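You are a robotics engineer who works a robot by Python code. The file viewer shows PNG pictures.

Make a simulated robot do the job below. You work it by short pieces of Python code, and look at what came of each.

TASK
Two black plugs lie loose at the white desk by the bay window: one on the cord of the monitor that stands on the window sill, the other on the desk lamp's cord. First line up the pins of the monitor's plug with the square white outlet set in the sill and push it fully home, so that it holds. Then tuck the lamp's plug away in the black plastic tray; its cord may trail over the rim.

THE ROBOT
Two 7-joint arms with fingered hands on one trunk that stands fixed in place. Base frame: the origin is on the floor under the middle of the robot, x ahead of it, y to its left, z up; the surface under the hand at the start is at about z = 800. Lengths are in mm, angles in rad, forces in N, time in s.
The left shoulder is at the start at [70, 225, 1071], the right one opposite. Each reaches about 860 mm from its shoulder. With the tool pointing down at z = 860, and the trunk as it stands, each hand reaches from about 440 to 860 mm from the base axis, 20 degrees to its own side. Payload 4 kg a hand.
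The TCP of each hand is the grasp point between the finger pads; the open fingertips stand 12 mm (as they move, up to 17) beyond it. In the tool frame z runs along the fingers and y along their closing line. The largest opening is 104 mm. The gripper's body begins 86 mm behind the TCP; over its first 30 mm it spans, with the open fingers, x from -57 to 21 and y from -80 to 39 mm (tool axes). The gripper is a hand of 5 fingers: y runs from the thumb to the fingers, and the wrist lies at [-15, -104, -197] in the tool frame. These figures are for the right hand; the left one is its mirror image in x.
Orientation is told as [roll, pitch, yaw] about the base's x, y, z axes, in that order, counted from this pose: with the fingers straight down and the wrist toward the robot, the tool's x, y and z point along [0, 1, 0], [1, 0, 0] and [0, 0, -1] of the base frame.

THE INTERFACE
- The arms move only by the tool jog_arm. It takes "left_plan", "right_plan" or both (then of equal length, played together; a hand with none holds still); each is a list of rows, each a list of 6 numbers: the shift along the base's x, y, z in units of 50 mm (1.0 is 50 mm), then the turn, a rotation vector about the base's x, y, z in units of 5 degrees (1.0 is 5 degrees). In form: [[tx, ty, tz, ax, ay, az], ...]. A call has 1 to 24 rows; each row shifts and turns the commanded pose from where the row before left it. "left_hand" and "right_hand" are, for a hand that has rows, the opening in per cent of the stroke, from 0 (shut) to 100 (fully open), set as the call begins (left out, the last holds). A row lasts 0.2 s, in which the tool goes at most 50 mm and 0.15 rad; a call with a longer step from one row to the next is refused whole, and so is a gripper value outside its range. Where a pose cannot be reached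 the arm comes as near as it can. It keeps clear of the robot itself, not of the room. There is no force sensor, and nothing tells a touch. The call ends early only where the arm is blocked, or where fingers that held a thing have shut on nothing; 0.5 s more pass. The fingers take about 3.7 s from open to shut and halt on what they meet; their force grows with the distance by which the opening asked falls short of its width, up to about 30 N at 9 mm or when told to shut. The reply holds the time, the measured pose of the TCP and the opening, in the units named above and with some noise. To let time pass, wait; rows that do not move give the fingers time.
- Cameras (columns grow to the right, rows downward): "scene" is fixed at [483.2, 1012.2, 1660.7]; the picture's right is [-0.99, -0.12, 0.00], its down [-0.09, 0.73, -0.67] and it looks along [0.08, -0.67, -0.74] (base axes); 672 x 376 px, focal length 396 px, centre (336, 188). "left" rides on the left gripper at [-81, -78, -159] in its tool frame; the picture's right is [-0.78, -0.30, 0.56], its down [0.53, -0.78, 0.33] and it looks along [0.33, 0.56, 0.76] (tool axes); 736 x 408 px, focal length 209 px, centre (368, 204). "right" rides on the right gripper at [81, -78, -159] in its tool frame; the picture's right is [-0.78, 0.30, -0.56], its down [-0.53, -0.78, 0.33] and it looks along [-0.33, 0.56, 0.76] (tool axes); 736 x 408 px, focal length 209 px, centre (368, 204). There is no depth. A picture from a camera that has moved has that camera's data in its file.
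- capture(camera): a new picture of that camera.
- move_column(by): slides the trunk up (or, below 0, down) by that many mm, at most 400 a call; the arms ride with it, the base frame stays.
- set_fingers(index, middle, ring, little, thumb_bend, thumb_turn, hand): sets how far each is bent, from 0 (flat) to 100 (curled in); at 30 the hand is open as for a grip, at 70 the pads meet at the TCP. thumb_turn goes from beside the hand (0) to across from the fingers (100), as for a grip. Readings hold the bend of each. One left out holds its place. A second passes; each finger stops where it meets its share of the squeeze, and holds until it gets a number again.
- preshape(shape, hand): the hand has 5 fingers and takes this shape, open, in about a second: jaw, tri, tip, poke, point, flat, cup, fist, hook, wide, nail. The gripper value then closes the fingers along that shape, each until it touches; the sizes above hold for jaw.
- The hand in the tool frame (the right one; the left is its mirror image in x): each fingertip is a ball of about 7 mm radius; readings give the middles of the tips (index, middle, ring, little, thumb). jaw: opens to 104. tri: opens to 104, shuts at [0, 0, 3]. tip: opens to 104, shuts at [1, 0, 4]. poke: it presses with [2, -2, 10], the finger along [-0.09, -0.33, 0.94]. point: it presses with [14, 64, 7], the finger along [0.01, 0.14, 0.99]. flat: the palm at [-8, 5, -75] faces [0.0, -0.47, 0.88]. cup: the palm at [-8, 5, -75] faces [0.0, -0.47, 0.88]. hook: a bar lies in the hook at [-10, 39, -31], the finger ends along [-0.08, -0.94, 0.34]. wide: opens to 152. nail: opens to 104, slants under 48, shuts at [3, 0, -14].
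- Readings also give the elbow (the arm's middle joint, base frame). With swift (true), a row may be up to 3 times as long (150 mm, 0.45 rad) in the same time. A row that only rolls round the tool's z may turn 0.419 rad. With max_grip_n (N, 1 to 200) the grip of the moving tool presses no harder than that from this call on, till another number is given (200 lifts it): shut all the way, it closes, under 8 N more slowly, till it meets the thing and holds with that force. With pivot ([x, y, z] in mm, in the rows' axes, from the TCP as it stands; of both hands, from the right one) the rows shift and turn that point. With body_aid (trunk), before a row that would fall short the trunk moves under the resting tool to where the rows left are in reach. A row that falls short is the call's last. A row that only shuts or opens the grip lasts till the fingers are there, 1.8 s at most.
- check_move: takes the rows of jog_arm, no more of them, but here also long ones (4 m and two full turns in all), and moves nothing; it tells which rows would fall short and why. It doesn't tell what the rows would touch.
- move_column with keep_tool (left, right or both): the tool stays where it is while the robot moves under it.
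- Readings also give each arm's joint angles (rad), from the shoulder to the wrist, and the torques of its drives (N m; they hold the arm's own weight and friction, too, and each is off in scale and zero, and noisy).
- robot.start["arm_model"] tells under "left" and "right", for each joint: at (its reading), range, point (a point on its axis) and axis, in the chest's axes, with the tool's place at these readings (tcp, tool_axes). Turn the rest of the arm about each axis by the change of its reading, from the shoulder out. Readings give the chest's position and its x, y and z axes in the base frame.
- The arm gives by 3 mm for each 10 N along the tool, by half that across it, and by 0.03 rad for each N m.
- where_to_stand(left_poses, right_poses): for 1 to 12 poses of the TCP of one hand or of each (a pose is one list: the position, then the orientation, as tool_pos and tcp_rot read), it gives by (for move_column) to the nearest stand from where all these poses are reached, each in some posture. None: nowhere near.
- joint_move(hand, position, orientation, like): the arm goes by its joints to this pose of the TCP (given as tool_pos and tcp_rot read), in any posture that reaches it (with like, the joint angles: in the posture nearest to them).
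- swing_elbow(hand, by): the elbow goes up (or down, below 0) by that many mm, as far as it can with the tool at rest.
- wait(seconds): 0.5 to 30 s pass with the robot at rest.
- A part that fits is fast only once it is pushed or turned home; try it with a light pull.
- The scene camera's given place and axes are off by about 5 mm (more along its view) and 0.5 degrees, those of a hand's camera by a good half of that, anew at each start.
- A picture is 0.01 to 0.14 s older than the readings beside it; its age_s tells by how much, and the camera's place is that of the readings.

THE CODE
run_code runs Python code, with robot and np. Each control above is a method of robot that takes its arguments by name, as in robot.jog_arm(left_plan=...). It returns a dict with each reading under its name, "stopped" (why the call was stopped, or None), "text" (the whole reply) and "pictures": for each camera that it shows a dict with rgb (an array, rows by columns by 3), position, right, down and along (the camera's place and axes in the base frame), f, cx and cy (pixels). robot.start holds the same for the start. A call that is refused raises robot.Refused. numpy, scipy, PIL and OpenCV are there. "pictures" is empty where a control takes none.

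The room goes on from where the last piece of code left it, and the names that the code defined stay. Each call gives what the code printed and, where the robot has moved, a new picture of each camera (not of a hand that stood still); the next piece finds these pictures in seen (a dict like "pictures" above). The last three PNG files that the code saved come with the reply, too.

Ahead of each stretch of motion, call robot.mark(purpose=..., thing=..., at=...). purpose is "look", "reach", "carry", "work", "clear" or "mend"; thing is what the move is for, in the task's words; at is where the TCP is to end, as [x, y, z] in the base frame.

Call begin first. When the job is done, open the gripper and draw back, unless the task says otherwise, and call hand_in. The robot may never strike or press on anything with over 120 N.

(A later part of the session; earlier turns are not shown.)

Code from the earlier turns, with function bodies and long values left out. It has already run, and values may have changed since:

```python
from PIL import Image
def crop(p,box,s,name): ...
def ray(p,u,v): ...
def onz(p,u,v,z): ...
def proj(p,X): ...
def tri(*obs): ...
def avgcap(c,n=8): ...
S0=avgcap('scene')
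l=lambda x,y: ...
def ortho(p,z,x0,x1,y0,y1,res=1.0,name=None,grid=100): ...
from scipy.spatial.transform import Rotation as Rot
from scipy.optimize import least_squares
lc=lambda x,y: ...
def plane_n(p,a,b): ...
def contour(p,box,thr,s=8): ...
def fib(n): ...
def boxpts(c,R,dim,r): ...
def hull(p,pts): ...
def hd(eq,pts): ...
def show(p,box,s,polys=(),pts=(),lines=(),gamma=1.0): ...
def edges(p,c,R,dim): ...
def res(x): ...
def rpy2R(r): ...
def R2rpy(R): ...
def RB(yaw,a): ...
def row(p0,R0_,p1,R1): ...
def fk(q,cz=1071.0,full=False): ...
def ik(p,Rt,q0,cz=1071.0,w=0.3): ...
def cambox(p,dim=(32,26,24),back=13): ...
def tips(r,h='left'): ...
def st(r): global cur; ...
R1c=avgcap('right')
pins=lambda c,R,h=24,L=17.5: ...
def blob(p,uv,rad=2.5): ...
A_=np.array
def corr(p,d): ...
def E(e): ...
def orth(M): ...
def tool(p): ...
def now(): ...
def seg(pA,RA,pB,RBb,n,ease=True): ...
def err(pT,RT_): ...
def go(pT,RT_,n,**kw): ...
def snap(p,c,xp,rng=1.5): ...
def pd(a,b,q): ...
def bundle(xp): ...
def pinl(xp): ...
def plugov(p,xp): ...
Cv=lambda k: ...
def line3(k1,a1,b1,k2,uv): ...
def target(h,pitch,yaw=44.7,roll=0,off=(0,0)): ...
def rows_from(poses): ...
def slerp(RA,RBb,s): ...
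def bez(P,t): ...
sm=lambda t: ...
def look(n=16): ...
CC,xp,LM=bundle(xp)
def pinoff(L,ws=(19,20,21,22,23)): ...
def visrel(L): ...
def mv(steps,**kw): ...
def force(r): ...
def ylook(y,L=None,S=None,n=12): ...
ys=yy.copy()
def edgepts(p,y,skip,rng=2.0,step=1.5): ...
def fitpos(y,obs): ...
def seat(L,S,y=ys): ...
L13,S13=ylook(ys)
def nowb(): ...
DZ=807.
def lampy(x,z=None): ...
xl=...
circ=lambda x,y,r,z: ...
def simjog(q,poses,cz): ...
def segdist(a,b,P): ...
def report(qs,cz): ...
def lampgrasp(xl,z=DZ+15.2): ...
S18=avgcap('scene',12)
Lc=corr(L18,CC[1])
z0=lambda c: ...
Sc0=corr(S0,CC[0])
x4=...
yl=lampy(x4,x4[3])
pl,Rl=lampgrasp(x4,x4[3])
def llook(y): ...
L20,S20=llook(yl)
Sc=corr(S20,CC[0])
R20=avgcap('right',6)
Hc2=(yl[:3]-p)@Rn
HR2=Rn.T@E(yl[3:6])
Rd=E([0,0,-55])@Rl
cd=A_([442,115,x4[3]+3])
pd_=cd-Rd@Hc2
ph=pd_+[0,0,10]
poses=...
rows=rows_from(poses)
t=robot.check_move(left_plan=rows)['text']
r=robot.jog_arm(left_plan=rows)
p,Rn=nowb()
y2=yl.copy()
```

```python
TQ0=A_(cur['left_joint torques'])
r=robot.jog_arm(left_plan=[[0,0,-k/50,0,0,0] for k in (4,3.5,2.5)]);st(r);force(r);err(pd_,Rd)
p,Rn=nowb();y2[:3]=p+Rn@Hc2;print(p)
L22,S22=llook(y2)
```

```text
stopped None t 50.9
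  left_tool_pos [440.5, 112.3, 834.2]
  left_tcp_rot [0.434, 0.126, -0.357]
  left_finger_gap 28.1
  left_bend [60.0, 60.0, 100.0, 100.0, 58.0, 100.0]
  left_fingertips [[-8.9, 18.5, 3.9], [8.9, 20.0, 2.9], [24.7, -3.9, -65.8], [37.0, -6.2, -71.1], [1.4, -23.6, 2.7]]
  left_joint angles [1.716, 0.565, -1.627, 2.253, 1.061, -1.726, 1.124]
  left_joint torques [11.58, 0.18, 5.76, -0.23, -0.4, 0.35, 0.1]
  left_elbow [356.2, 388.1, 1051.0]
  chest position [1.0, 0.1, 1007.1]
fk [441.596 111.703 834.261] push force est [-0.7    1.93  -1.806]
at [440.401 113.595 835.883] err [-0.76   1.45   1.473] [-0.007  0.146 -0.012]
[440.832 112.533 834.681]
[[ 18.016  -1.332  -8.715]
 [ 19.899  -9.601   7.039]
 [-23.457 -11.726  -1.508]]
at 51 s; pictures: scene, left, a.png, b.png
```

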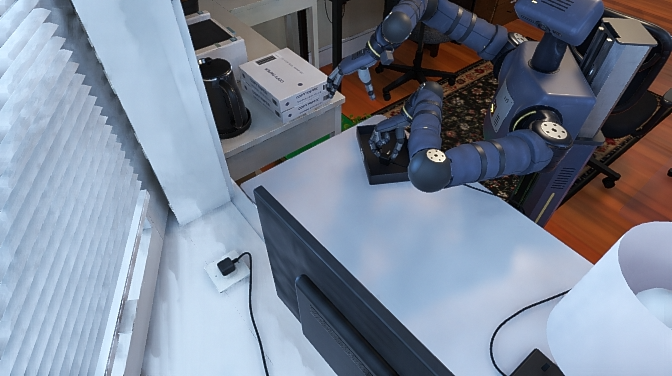

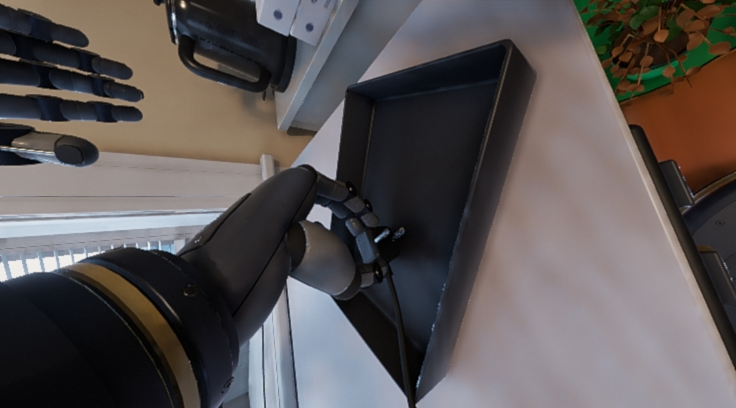

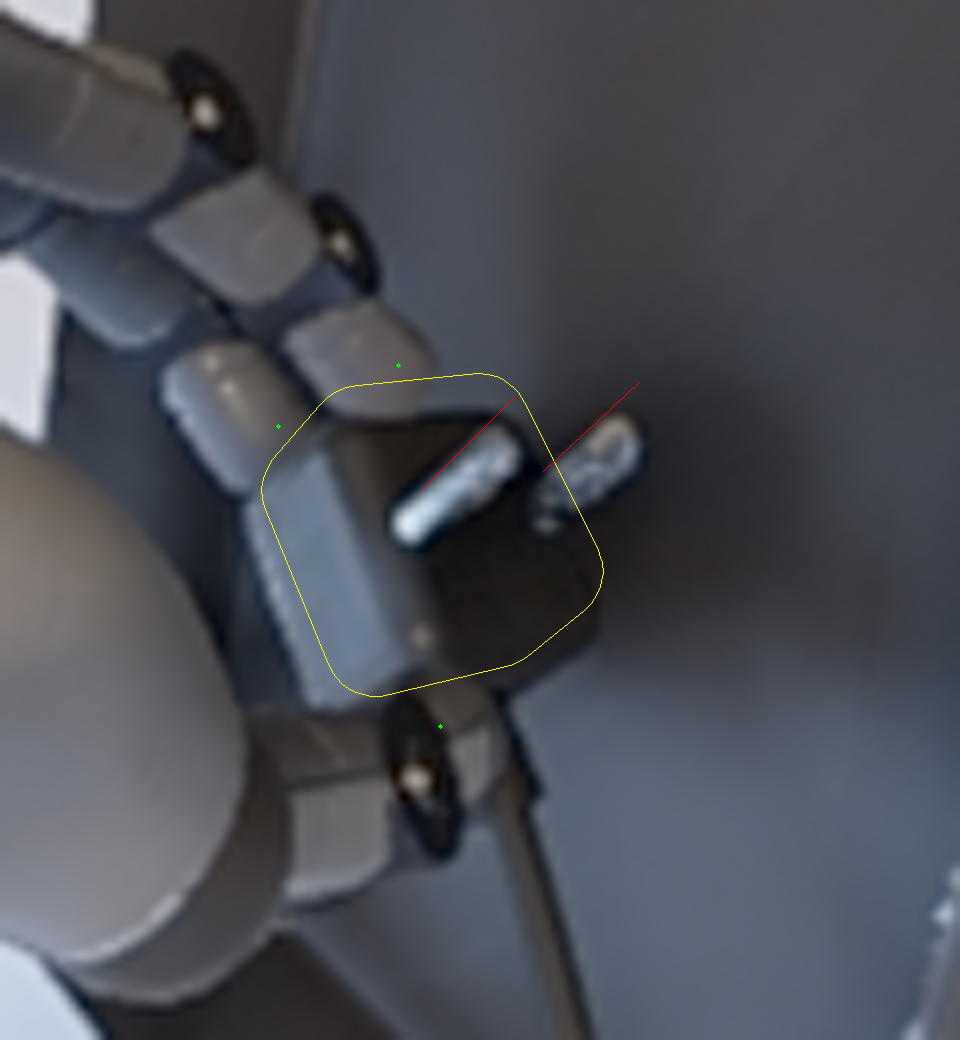

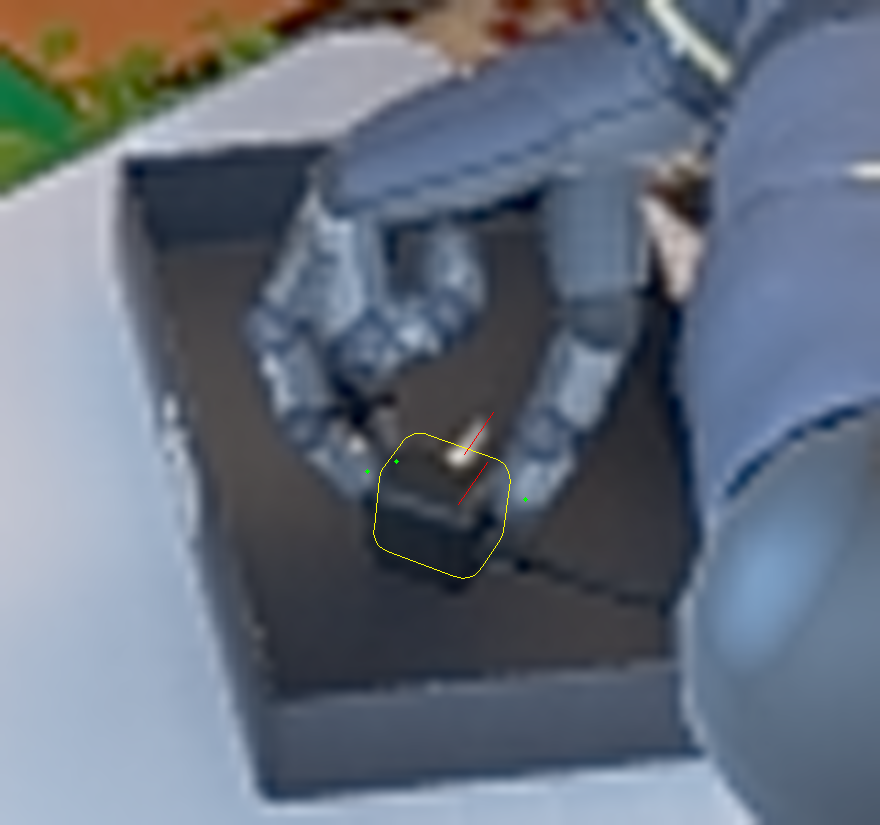

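```python
pe=A_([440,330,950.]);Re=rpy2R(np.radians([12,5,-10]))
robot.mark(purpose='clear',thing="the lamp's plug",at=[float(k) for k in pe])
r=robot.jog_arm(left_plan=[[0]*6],left_hand=48);st(r);assert r['left_finger_gap']>42
p,Rn=nowb()
poses=[(bez([p,p+[0,0,85],p+[0,80,110],pe],s),slerp(Rn,Re,sm(s))) for s in [0.5*t+0.5*sm(t) for t in np.linspace(0,1,12)]]
rows=rows_from(poses);t=robot.check_move(left_plan=rows)['text'];print(t);assert 'every row' in t
report(simjog(cur['left_joint angles'],poses,1006)[::2],1006)
r=robot.jog_arm(left_plan=rows,left_hand=100);st(r)
S23=avgcap('scene',10);R23=avgcap('right',6)
Image.fromarray(np.hstack([show(S23,(340,110,440,200),8,gamma=.5),show(R23,(60,228,360,408),4,gamma=.6)])).save('a.png')
Image.fromarray(np.clip(np.abs(S23['rgb']-S0['rgb'])*3,0,255).astype(np.uint8)).resize((1344,752)).save('b.png')
print('monitor plug change',np.abs(S23['rgb']-S18['rgb']).mean(2)[255:278,215:238].max(),np.abs(S23['rgb']-S13['rgb']).mean(2)[270:278,219:237].max())
Image.fromarray(np.hstack([show(S,(203,245,258,290),12,gamma=.7,**plugov(corr(S,CC[0]),ys)) for S in (S13,S23)])).save('c.png')
```

```text
stopped None t 52.5
  left_tool_pos [442.2, 112.4, 832.3]
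  left_tcp_rot [0.432, 0.125, -0.355]
  left_finger_gap 51.1
  left_bend [51.0, 51.0, 96.0, 97.0, 50.0, 100.0]
  left_fingertips [[-9.5, 31.7, 4.1], [8.5, 32.0, 3.7], [24.8, -6.0, -57.2], [37.4, -8.1, -64.6], [-0.1, -33.6, 2.2]]
  left_joint angles [1.714, 0.567, -1.628, 2.255, 1.058, -1.724, 1.126]
  left_joint torques [13.08, 0.29, 6.65, -0.74, -0.67, -0.12, 0.0]
  left_elbow [357.7, 381.5, 1046.2]
  chest position [1.4, 0.1, 1007.0]
every row is in reach
left fingertips at the last pose, as now bent (base frame): [[469.0, 316.0, 941.0], [473.0, 333.0, 945.0], [441.0, 342.0, 1011.0], [442.0, 352.0, 1020.0], [406.0, 336.0, 950.0]]
[441. 113. 847.] el [ 354.  387. 1054.] wr [ 342.   77. 1044.] mon 542 shade 284 [ 1.74  0.57 -1.6   2.25  1.1  -1.74  1.11]
[441. 125. 882.] el [ 342.  402. 1070.] wr [ 343.   91. 1080.] mon 529 shade 268 [ 1.8   0.62 -1.53  2.25  1.19 -1.75  1.07]
[441. 158. 914.] el [ 313.  438. 1076.] wr [ 346.  131. 1115.] mon 492 shade 222 [ 1.84  0.76 -1.46  2.25  1.29 -1.74  1.02]
[441. 213. 936.] el [ 264.  485. 1067.] wr [ 349.  195. 1139.] mon 433 shade 155 [ 1.86  0.97 -1.39  2.26  1.36 -1.7   0.92]
[441. 278. 946.] el [ 206.  523. 1051.] wr [ 350.  266. 1150.] mon 369 shade 94 [ 1.86  1.18 -1.36  2.23  1.4  -1.65  0.75]
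[440. 330. 950.] el [ 164.  540. 1039.] wr [ 350.  319. 1154.] mon 320 shade 62 [ 1.86  1.32 -1.35  2.18  1.43 -1.61  0.58]
stopped None t 55.2
  left_tool_pos [438.6, 330.0, 948.4]
  left_tcp_rot [0.217, 0.085, -0.174]
  left_finger_gap 97.8
  left_bend [31.0, 30.0, 95.0, 96.0, 33.0, 97.0]
  left_fingertips [[-8.6, 56.2, 3.9], [9.0, 59.9, 4.0], [24.6, -6.6, -54.6], [36.1, -8.5, -61.9], [0.0, -59.1, 2.2]]
  left_joint angles [1.854, 1.326, -1.346, 2.199, 1.417, -1.611, 0.586]
  left_joint torques [7.93, -2.14, 6.34, -1.41, -0.57, 0.41, -0.01]
  left_elbow [163.7, 539.6, 1039.9]
  chest position [1.3, 0.2, 1006.7]
monitor plug change 5.411111111111111 17.094444444444445
at 60 s; pictures: scene, left, a.png, b.png, c.png
```

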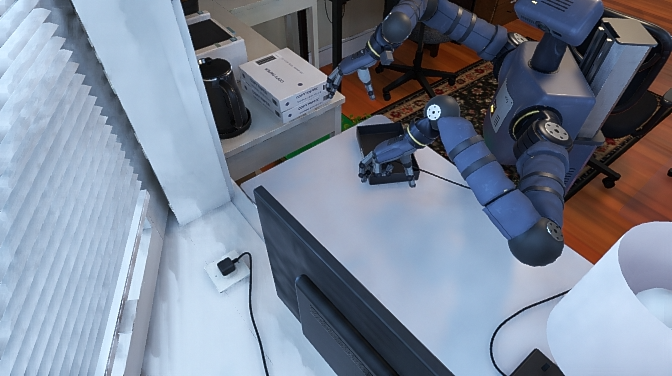

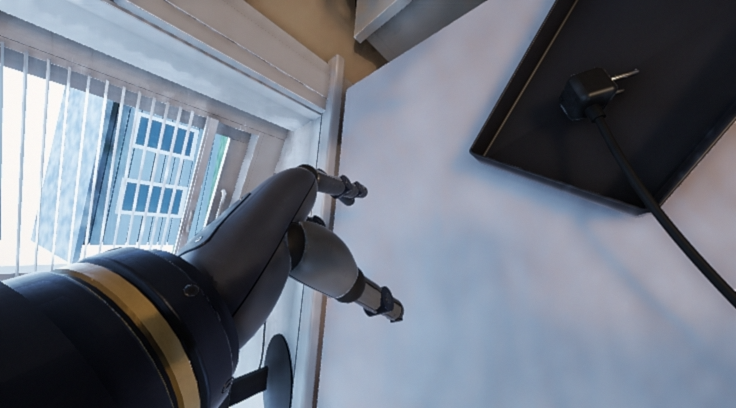

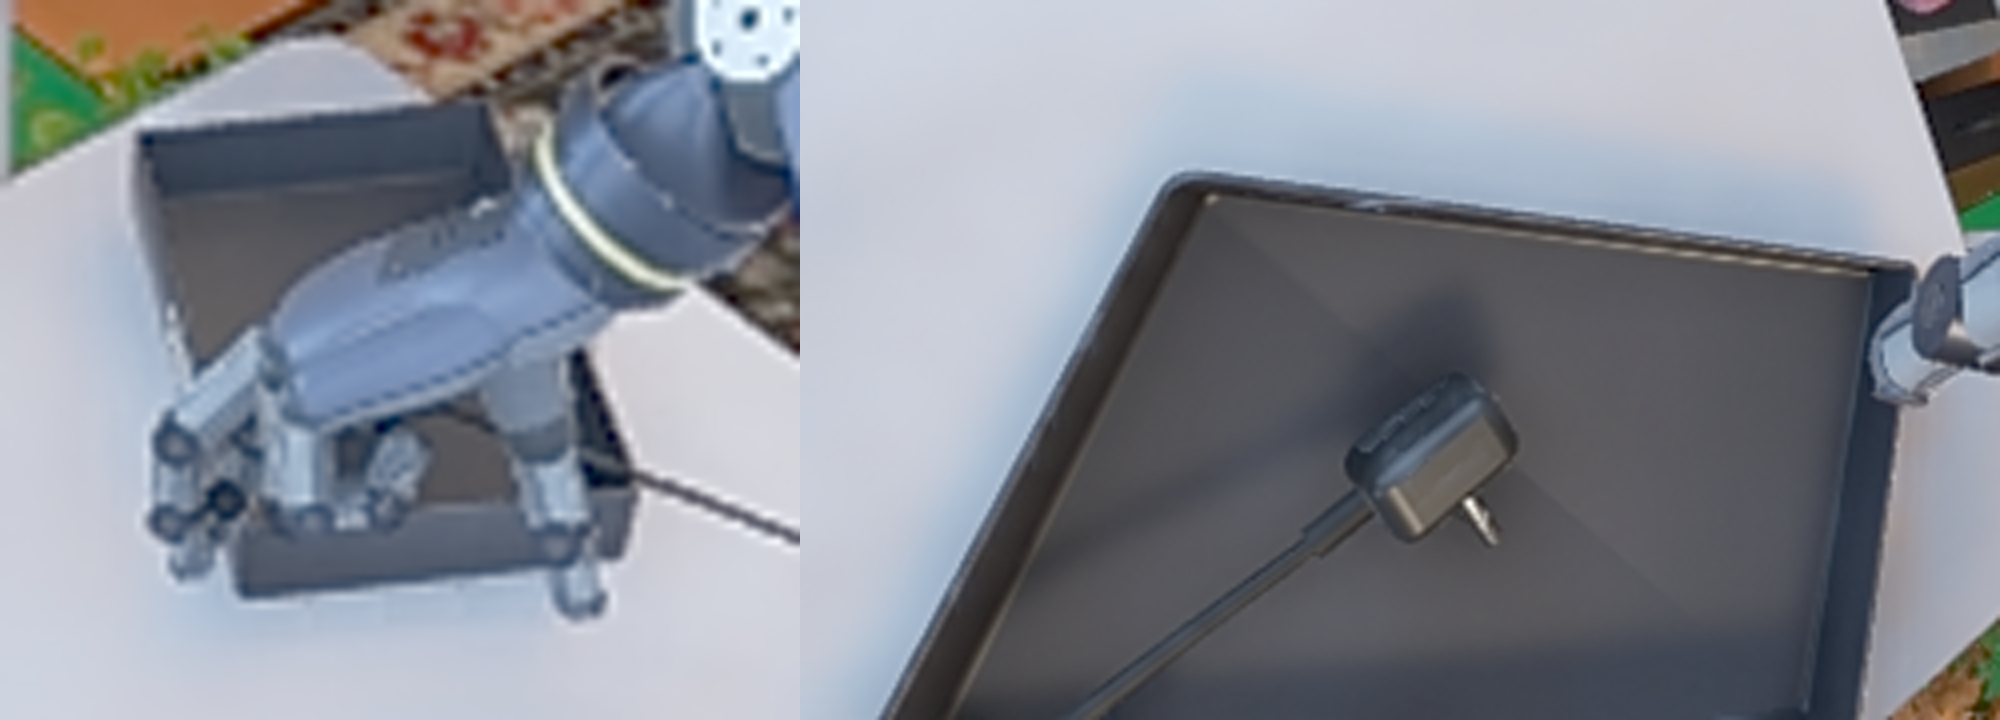

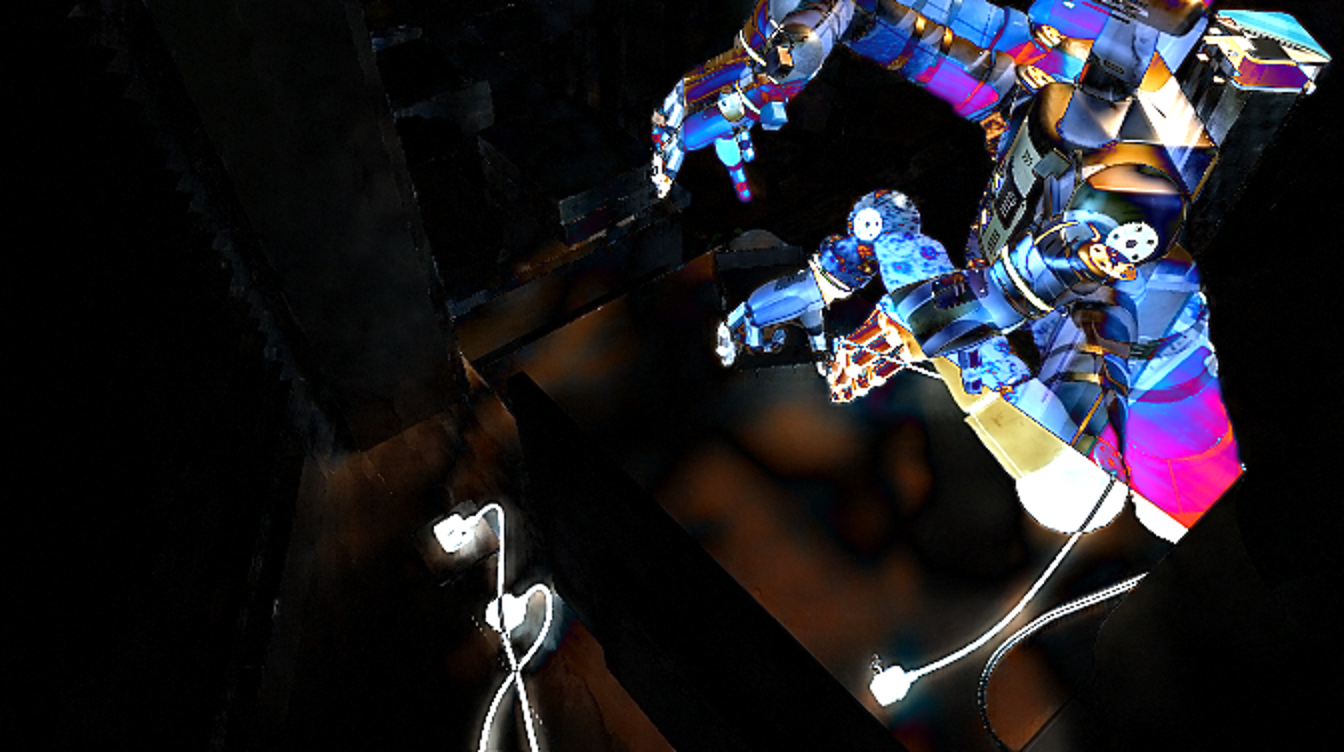

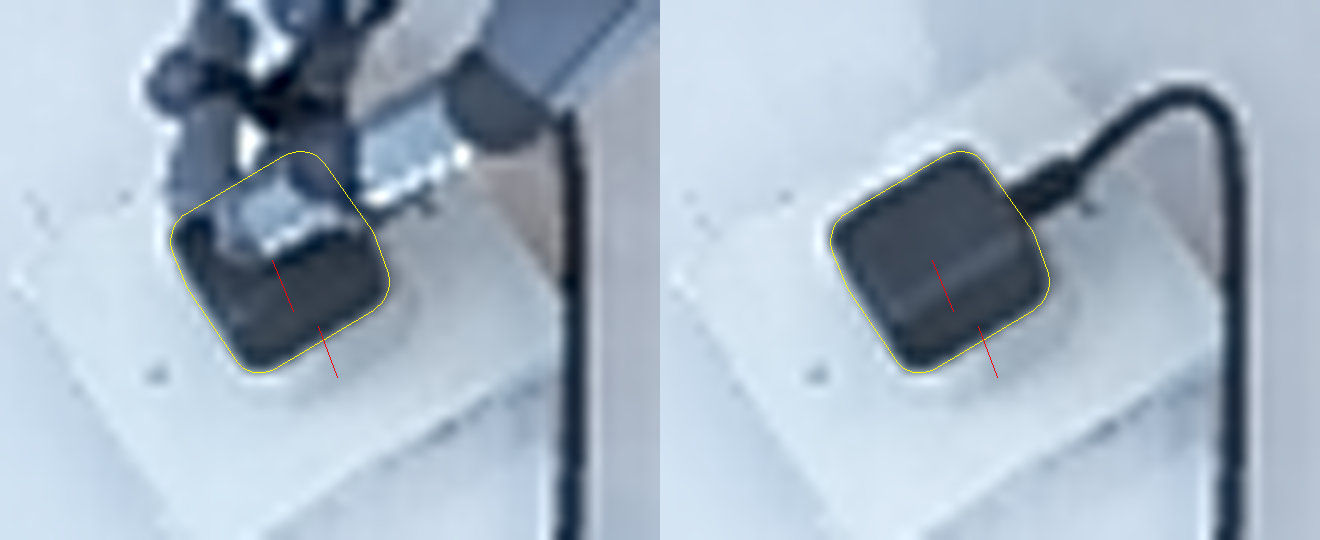

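```python
Ra_=avgcap('right',4);La_=avgcap('left',4)
r=robot.wait(seconds=3);print(r['clock'],r['left_finger_gap'])
Rb_=avgcap('right',4);Lb_=avgcap('left',4)
print(np.abs(Ra_['rgb']-Rb_['rgb']).mean(2)[305:380,180:255].max(),np.abs(La_['rgb']-Lb_['rgb']).mean(2)[55:135,550:650].max(),np.abs(R23['rgb']-Rb_['rgb']).mean(2)[305:380,180:255].max())
print('plug centre',tri((corr(Rb_,CC[2]),60+(1432-800)/4,228+457/4),(corr(Lb_,CC[1]),589,94)))
Image.fromarray(np.hstack([show(k,(520,30,680,170),5,gamma=.55) for k in (La_,Lb_)])).save('a.png')
Image.fromarray(np.hstack([show(k,(140,290,280,400),5,gamma=.55) for k in (Ra_,Rb_)])).save('b.png')
```

```text
66.8 97.8
4.666666666666667 11.666666666666666 8.194444444444445
plug centre (array([436.514, 116.377, 828.836]), [array([-0.2, -0.5]), array([ 1. , -0.4])])
at 69 s; pictures: scene, a.png, b.png
```

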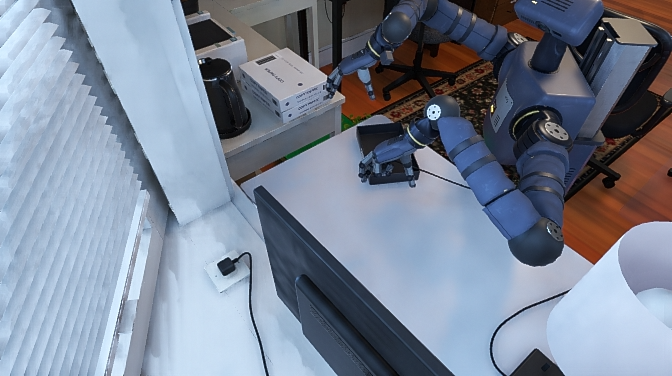

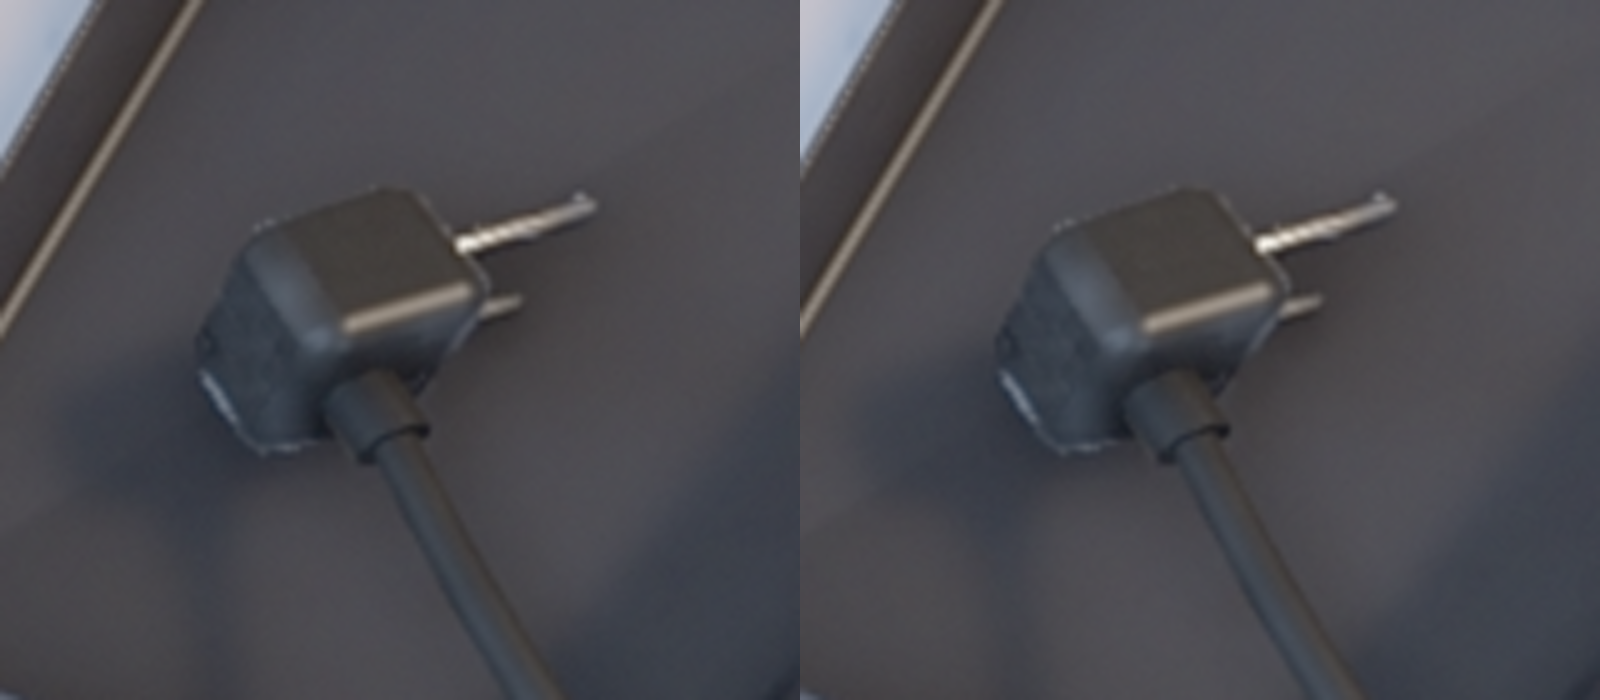

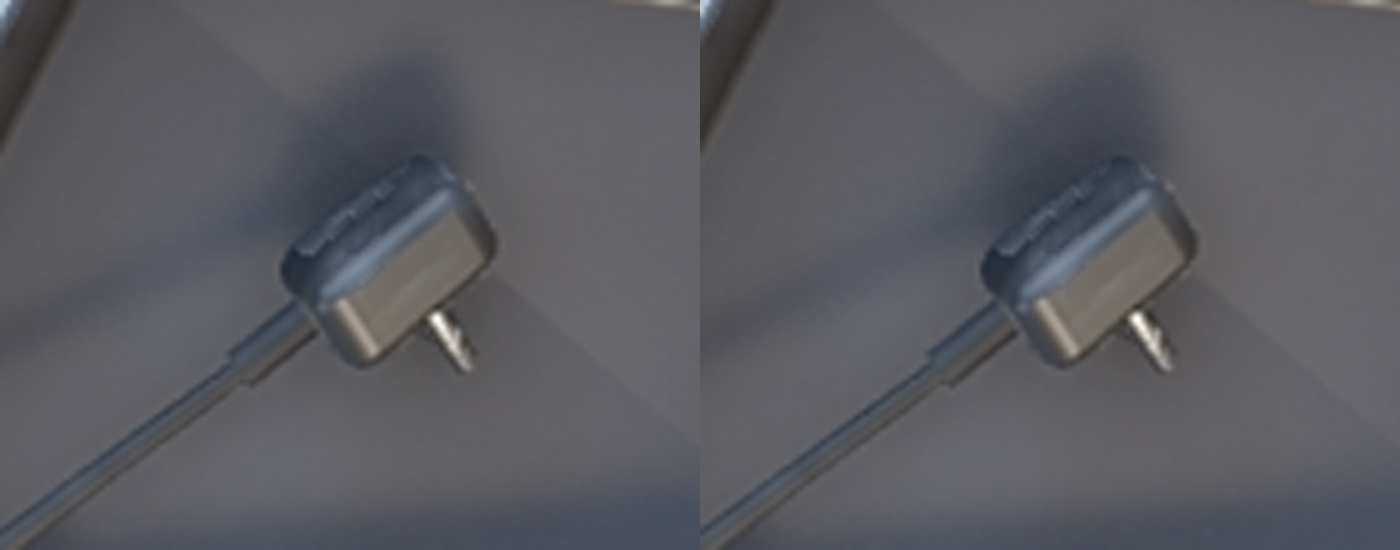

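```python
Lc=corr(Lb_,CC[1]);Rc=corr(Rb_,CC[2])
cL=A_([(262,226),(300,212),(340,198),(385,186),(415,192),(440,218),(487,275),(488,295),(455,350),(435,378),(320,440),(268,453),(248,440),(225,412),(200,375),(195,345),(215,305),(238,255)])/5+[520,30]
cR=A_([(282,270),(295,243),(330,213),(370,182),(405,158),(430,156),(460,178),(485,210),(498,245),(488,270),(460,292),(410,333),(372,365),(350,364),(330,342),(290,290)])/5+[140,290]
def f(x):
    Ry=E(x[3:6]);P=boxpts(x[:3],Ry,xp[6:9]-1,xp[9]);pt=lambda s:x[:3]+Ry@[0,s*9.5,-31.3];R_=dict(Rc);R_['position']=Rc['position']+x[6:9]
    return np.r_[hd(hull(Lc,P)[1],cL),hd(hull(R_,P)[1],cR),proj(Lc,pt(-1))-(A_([596,204])/5+[520,30]),proj(Lc,pt(1))-(A_([522,302])/5+[520,30]),proj(R_,pt(-1))-(A_([470,370])/5+[140,290]),x[6:9]/2]
r=least_squares(f,np.r_[436.5,116,827,y2[3:6],0,0,0],loss='soft_l1');x=r.x;print(x,np.abs(r.fun).max())
P=boxpts(x[:3],E(x[3:6]),xp[6:9]-1,1);print('body z range',P[:,2].min(),P[:,2].max(),'lower pin tip',x[:3]+E(x[3:6])@[0,9.5,-31.3],'floor at set-down',y2[2]-15)
```

```text
[433.171 125.353 845.544 -65.612   7.62  -27.323  -6.363   7.475  -0.737] 3.7376815106768695
body z range 825.5781634576205 865.51261256216 lower pin tip [419.345 104.824 824.159] floor at set-down 808.8826396283434
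at 69 s; pictures: none, as the robot has not moved
```

```python
Lf=avgcap('left',6);Rf=avgcap('right',6);Lc=corr(Lf,CC[1]);Rc=corr(Rf,CC[2])
print(Lf['position'],Lb_['position'],La_['position'],Rf['position'],Rb_['position'],R23['position'],R20['position'])
print('upper pin',tri((Lc,*(A_([596,204])/5+[520,30])),(Rc,*(A_([470,370])/5+[140,290]))))
print('upper pin base',tri((Lc,*(A_([458,246])/5+[520,30])),(Rc,*(A_([433,313])/5+[140,290]))))
print('sleeve end',tri((Lc,*(A_([395,445])/5+[520,30])),(Rc,*(A_([238,368])/5+[140,290]))))
def f(x):
    Ry=E(x[3:6]);P=boxpts(x[:3],Ry,xp[6:9]-1,xp[9]);pt=lambda s:x[:3]+Ry@[0,s*9.5,-31.3]
    return np.r_[hd(hull(Lc,P)[1],cL),hd(hull(Rc,P)[1],cR),proj(Lc,pt(-1))-(A_([596,204])/5+[520,30]),proj(Lc,pt(1))-(A_([522,302])/5+[520,30]),proj(Rc,pt(-1))-(A_([470,370])/5+[140,290])]
r=least_squares(f,np.r_[436.5,116,827,y2[3:6]],loss='soft_l1');print(r.x,r.fun.round(1))
y3=xp.copy();y3[:6]=r.x;y3[6:9]-=1
Image.fromarray(show(Lc,(450,0,736,240),5,gamma=.5,**plugov(Lc,y3))).save('a.png')
Image.fromarray(show(Rc,(70,255,350,408),5,gamma=.5,**plugov(Rc,y3))).save('b.png')
Sf=avgcap('scene',8);Sc=corr(Sf,CC[0]);Image.fromarray(show(Sc,(350,120,480,200),10,gamma=.5,**plugov(Sc,y3))).save('c.png')
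```

```text
[ 353.1  228.6 1091.9] [ 353.1  228.6 1091.9] [ 353.1  228.6 1091.9] [ 477.7  149.8 1166.1] [ 477.7  149.8 1166.1] [ 477.717  149.8   1166.1  ] [ 477.7  149.9 1166.1]
upper pin (array([422.008,  88.031, 826.461]), [array([ 2.9, -1.3]), array([-0.5, -1.2])])
upper pin base (array([430.666, 102.745, 833.44 ]), [array([ 1.7, -0.8]), array([-0.3, -0.8])])
sleeve end (array([413.194, 132.657, 833.134]), [array([ 1.8, -0.7]), array([-0.4, -1. ])])
[438.09  117.83  831.181 -65.087   9.22  -27.178] [ 1.1 -0.2  0.2  0.1 -0.1  0.1 -0.1  0.5  1.7  1.9  2.3  4.   3.4  3.9  3.9  2.3  1.3  1.9 -0.3 -0.6 -0.3 -0.2  0.   1.3  1.1  1.5  2.2  2.8  2.2
  1.7  2.4  1.7  0.5  0.2  0.3 -0.1 -0.8  0.  -1.2 -2.1]
at 77 s; pictures: a.png, b.png, c.png
```

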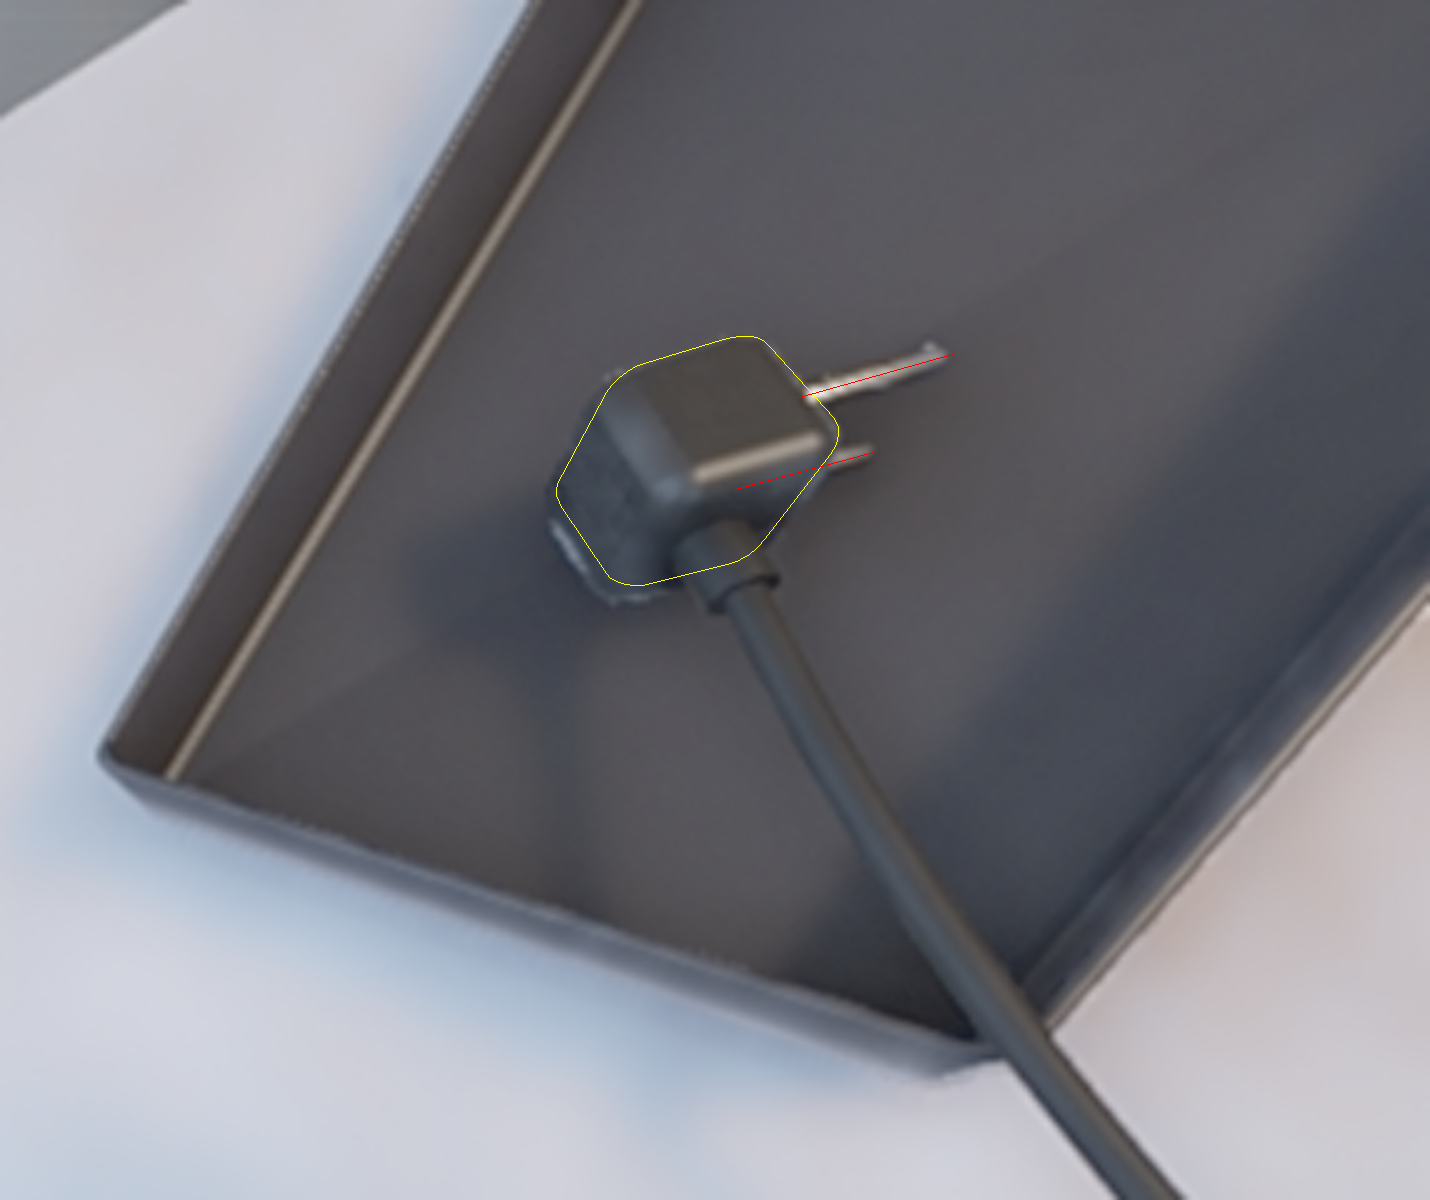

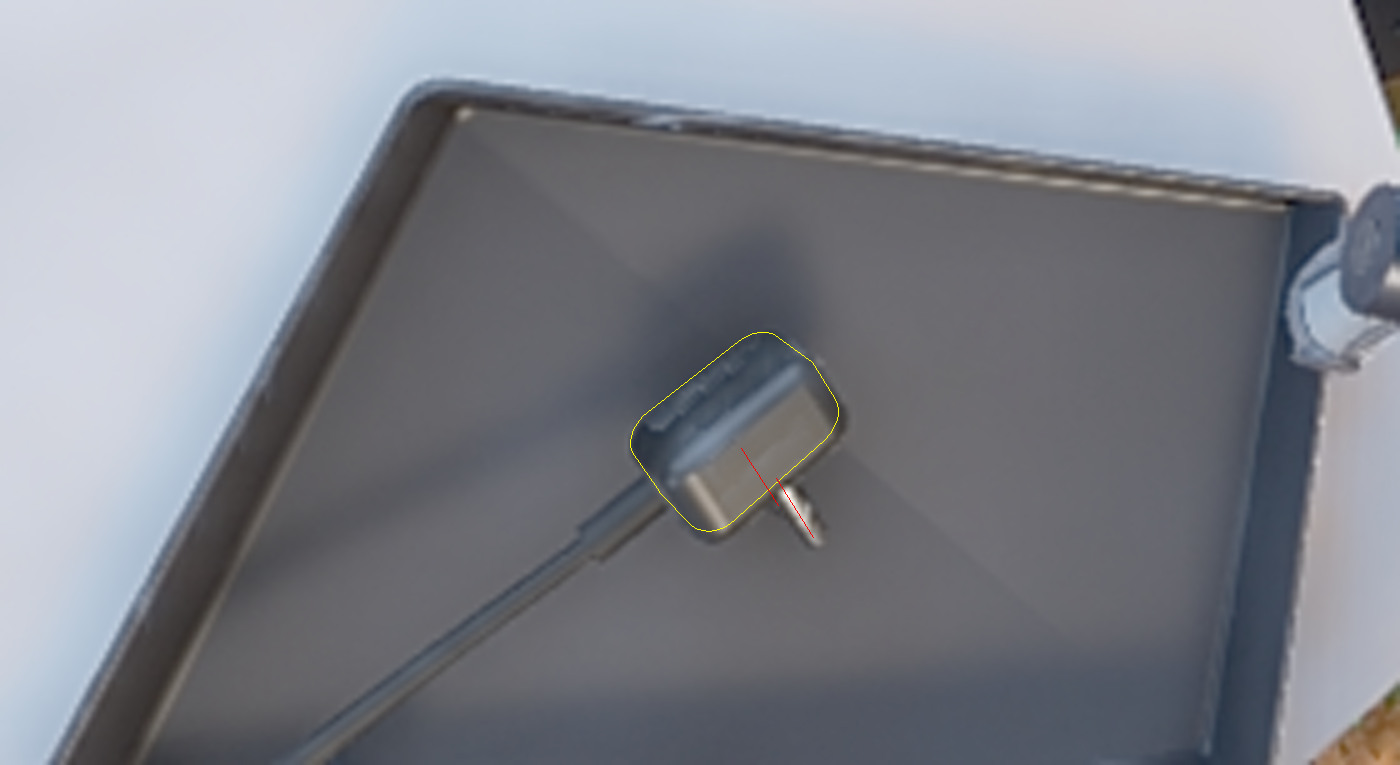

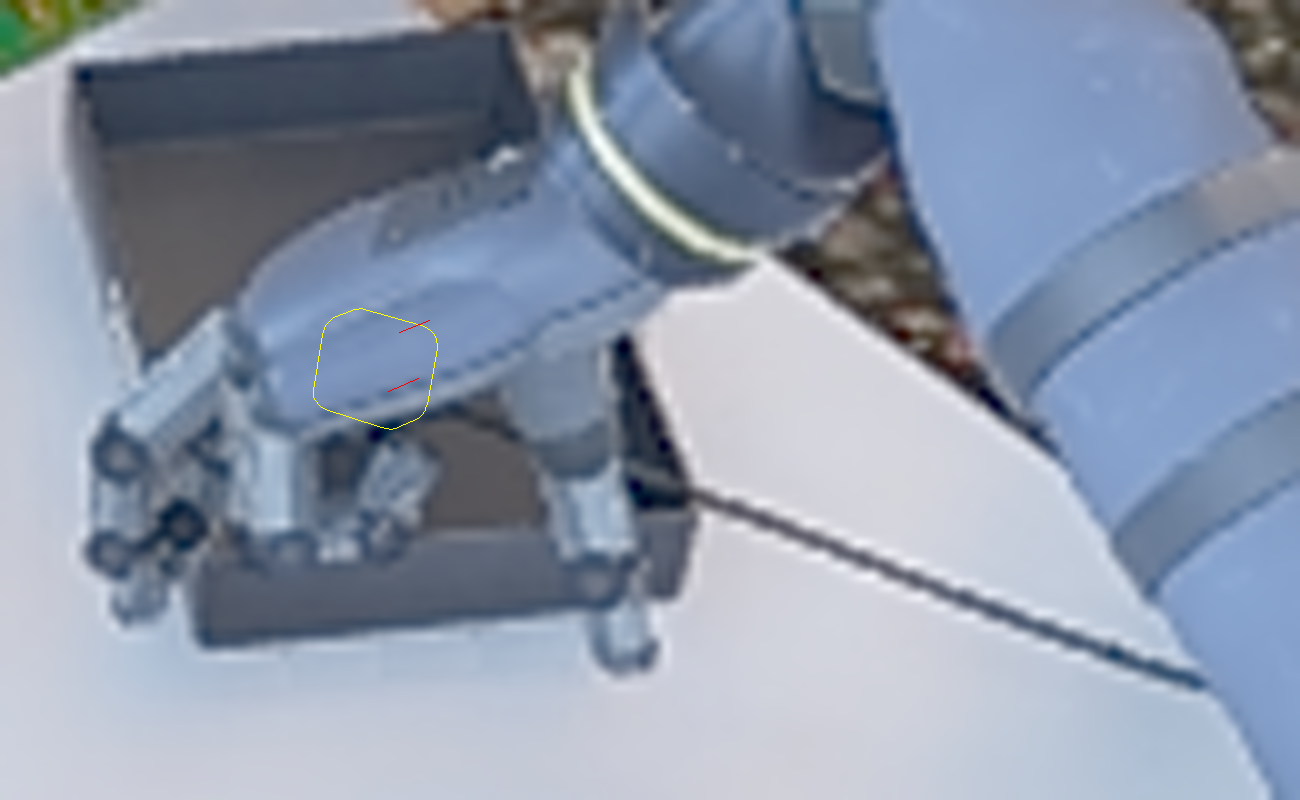

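Request:
hand_in()

```text
Handed in.
```

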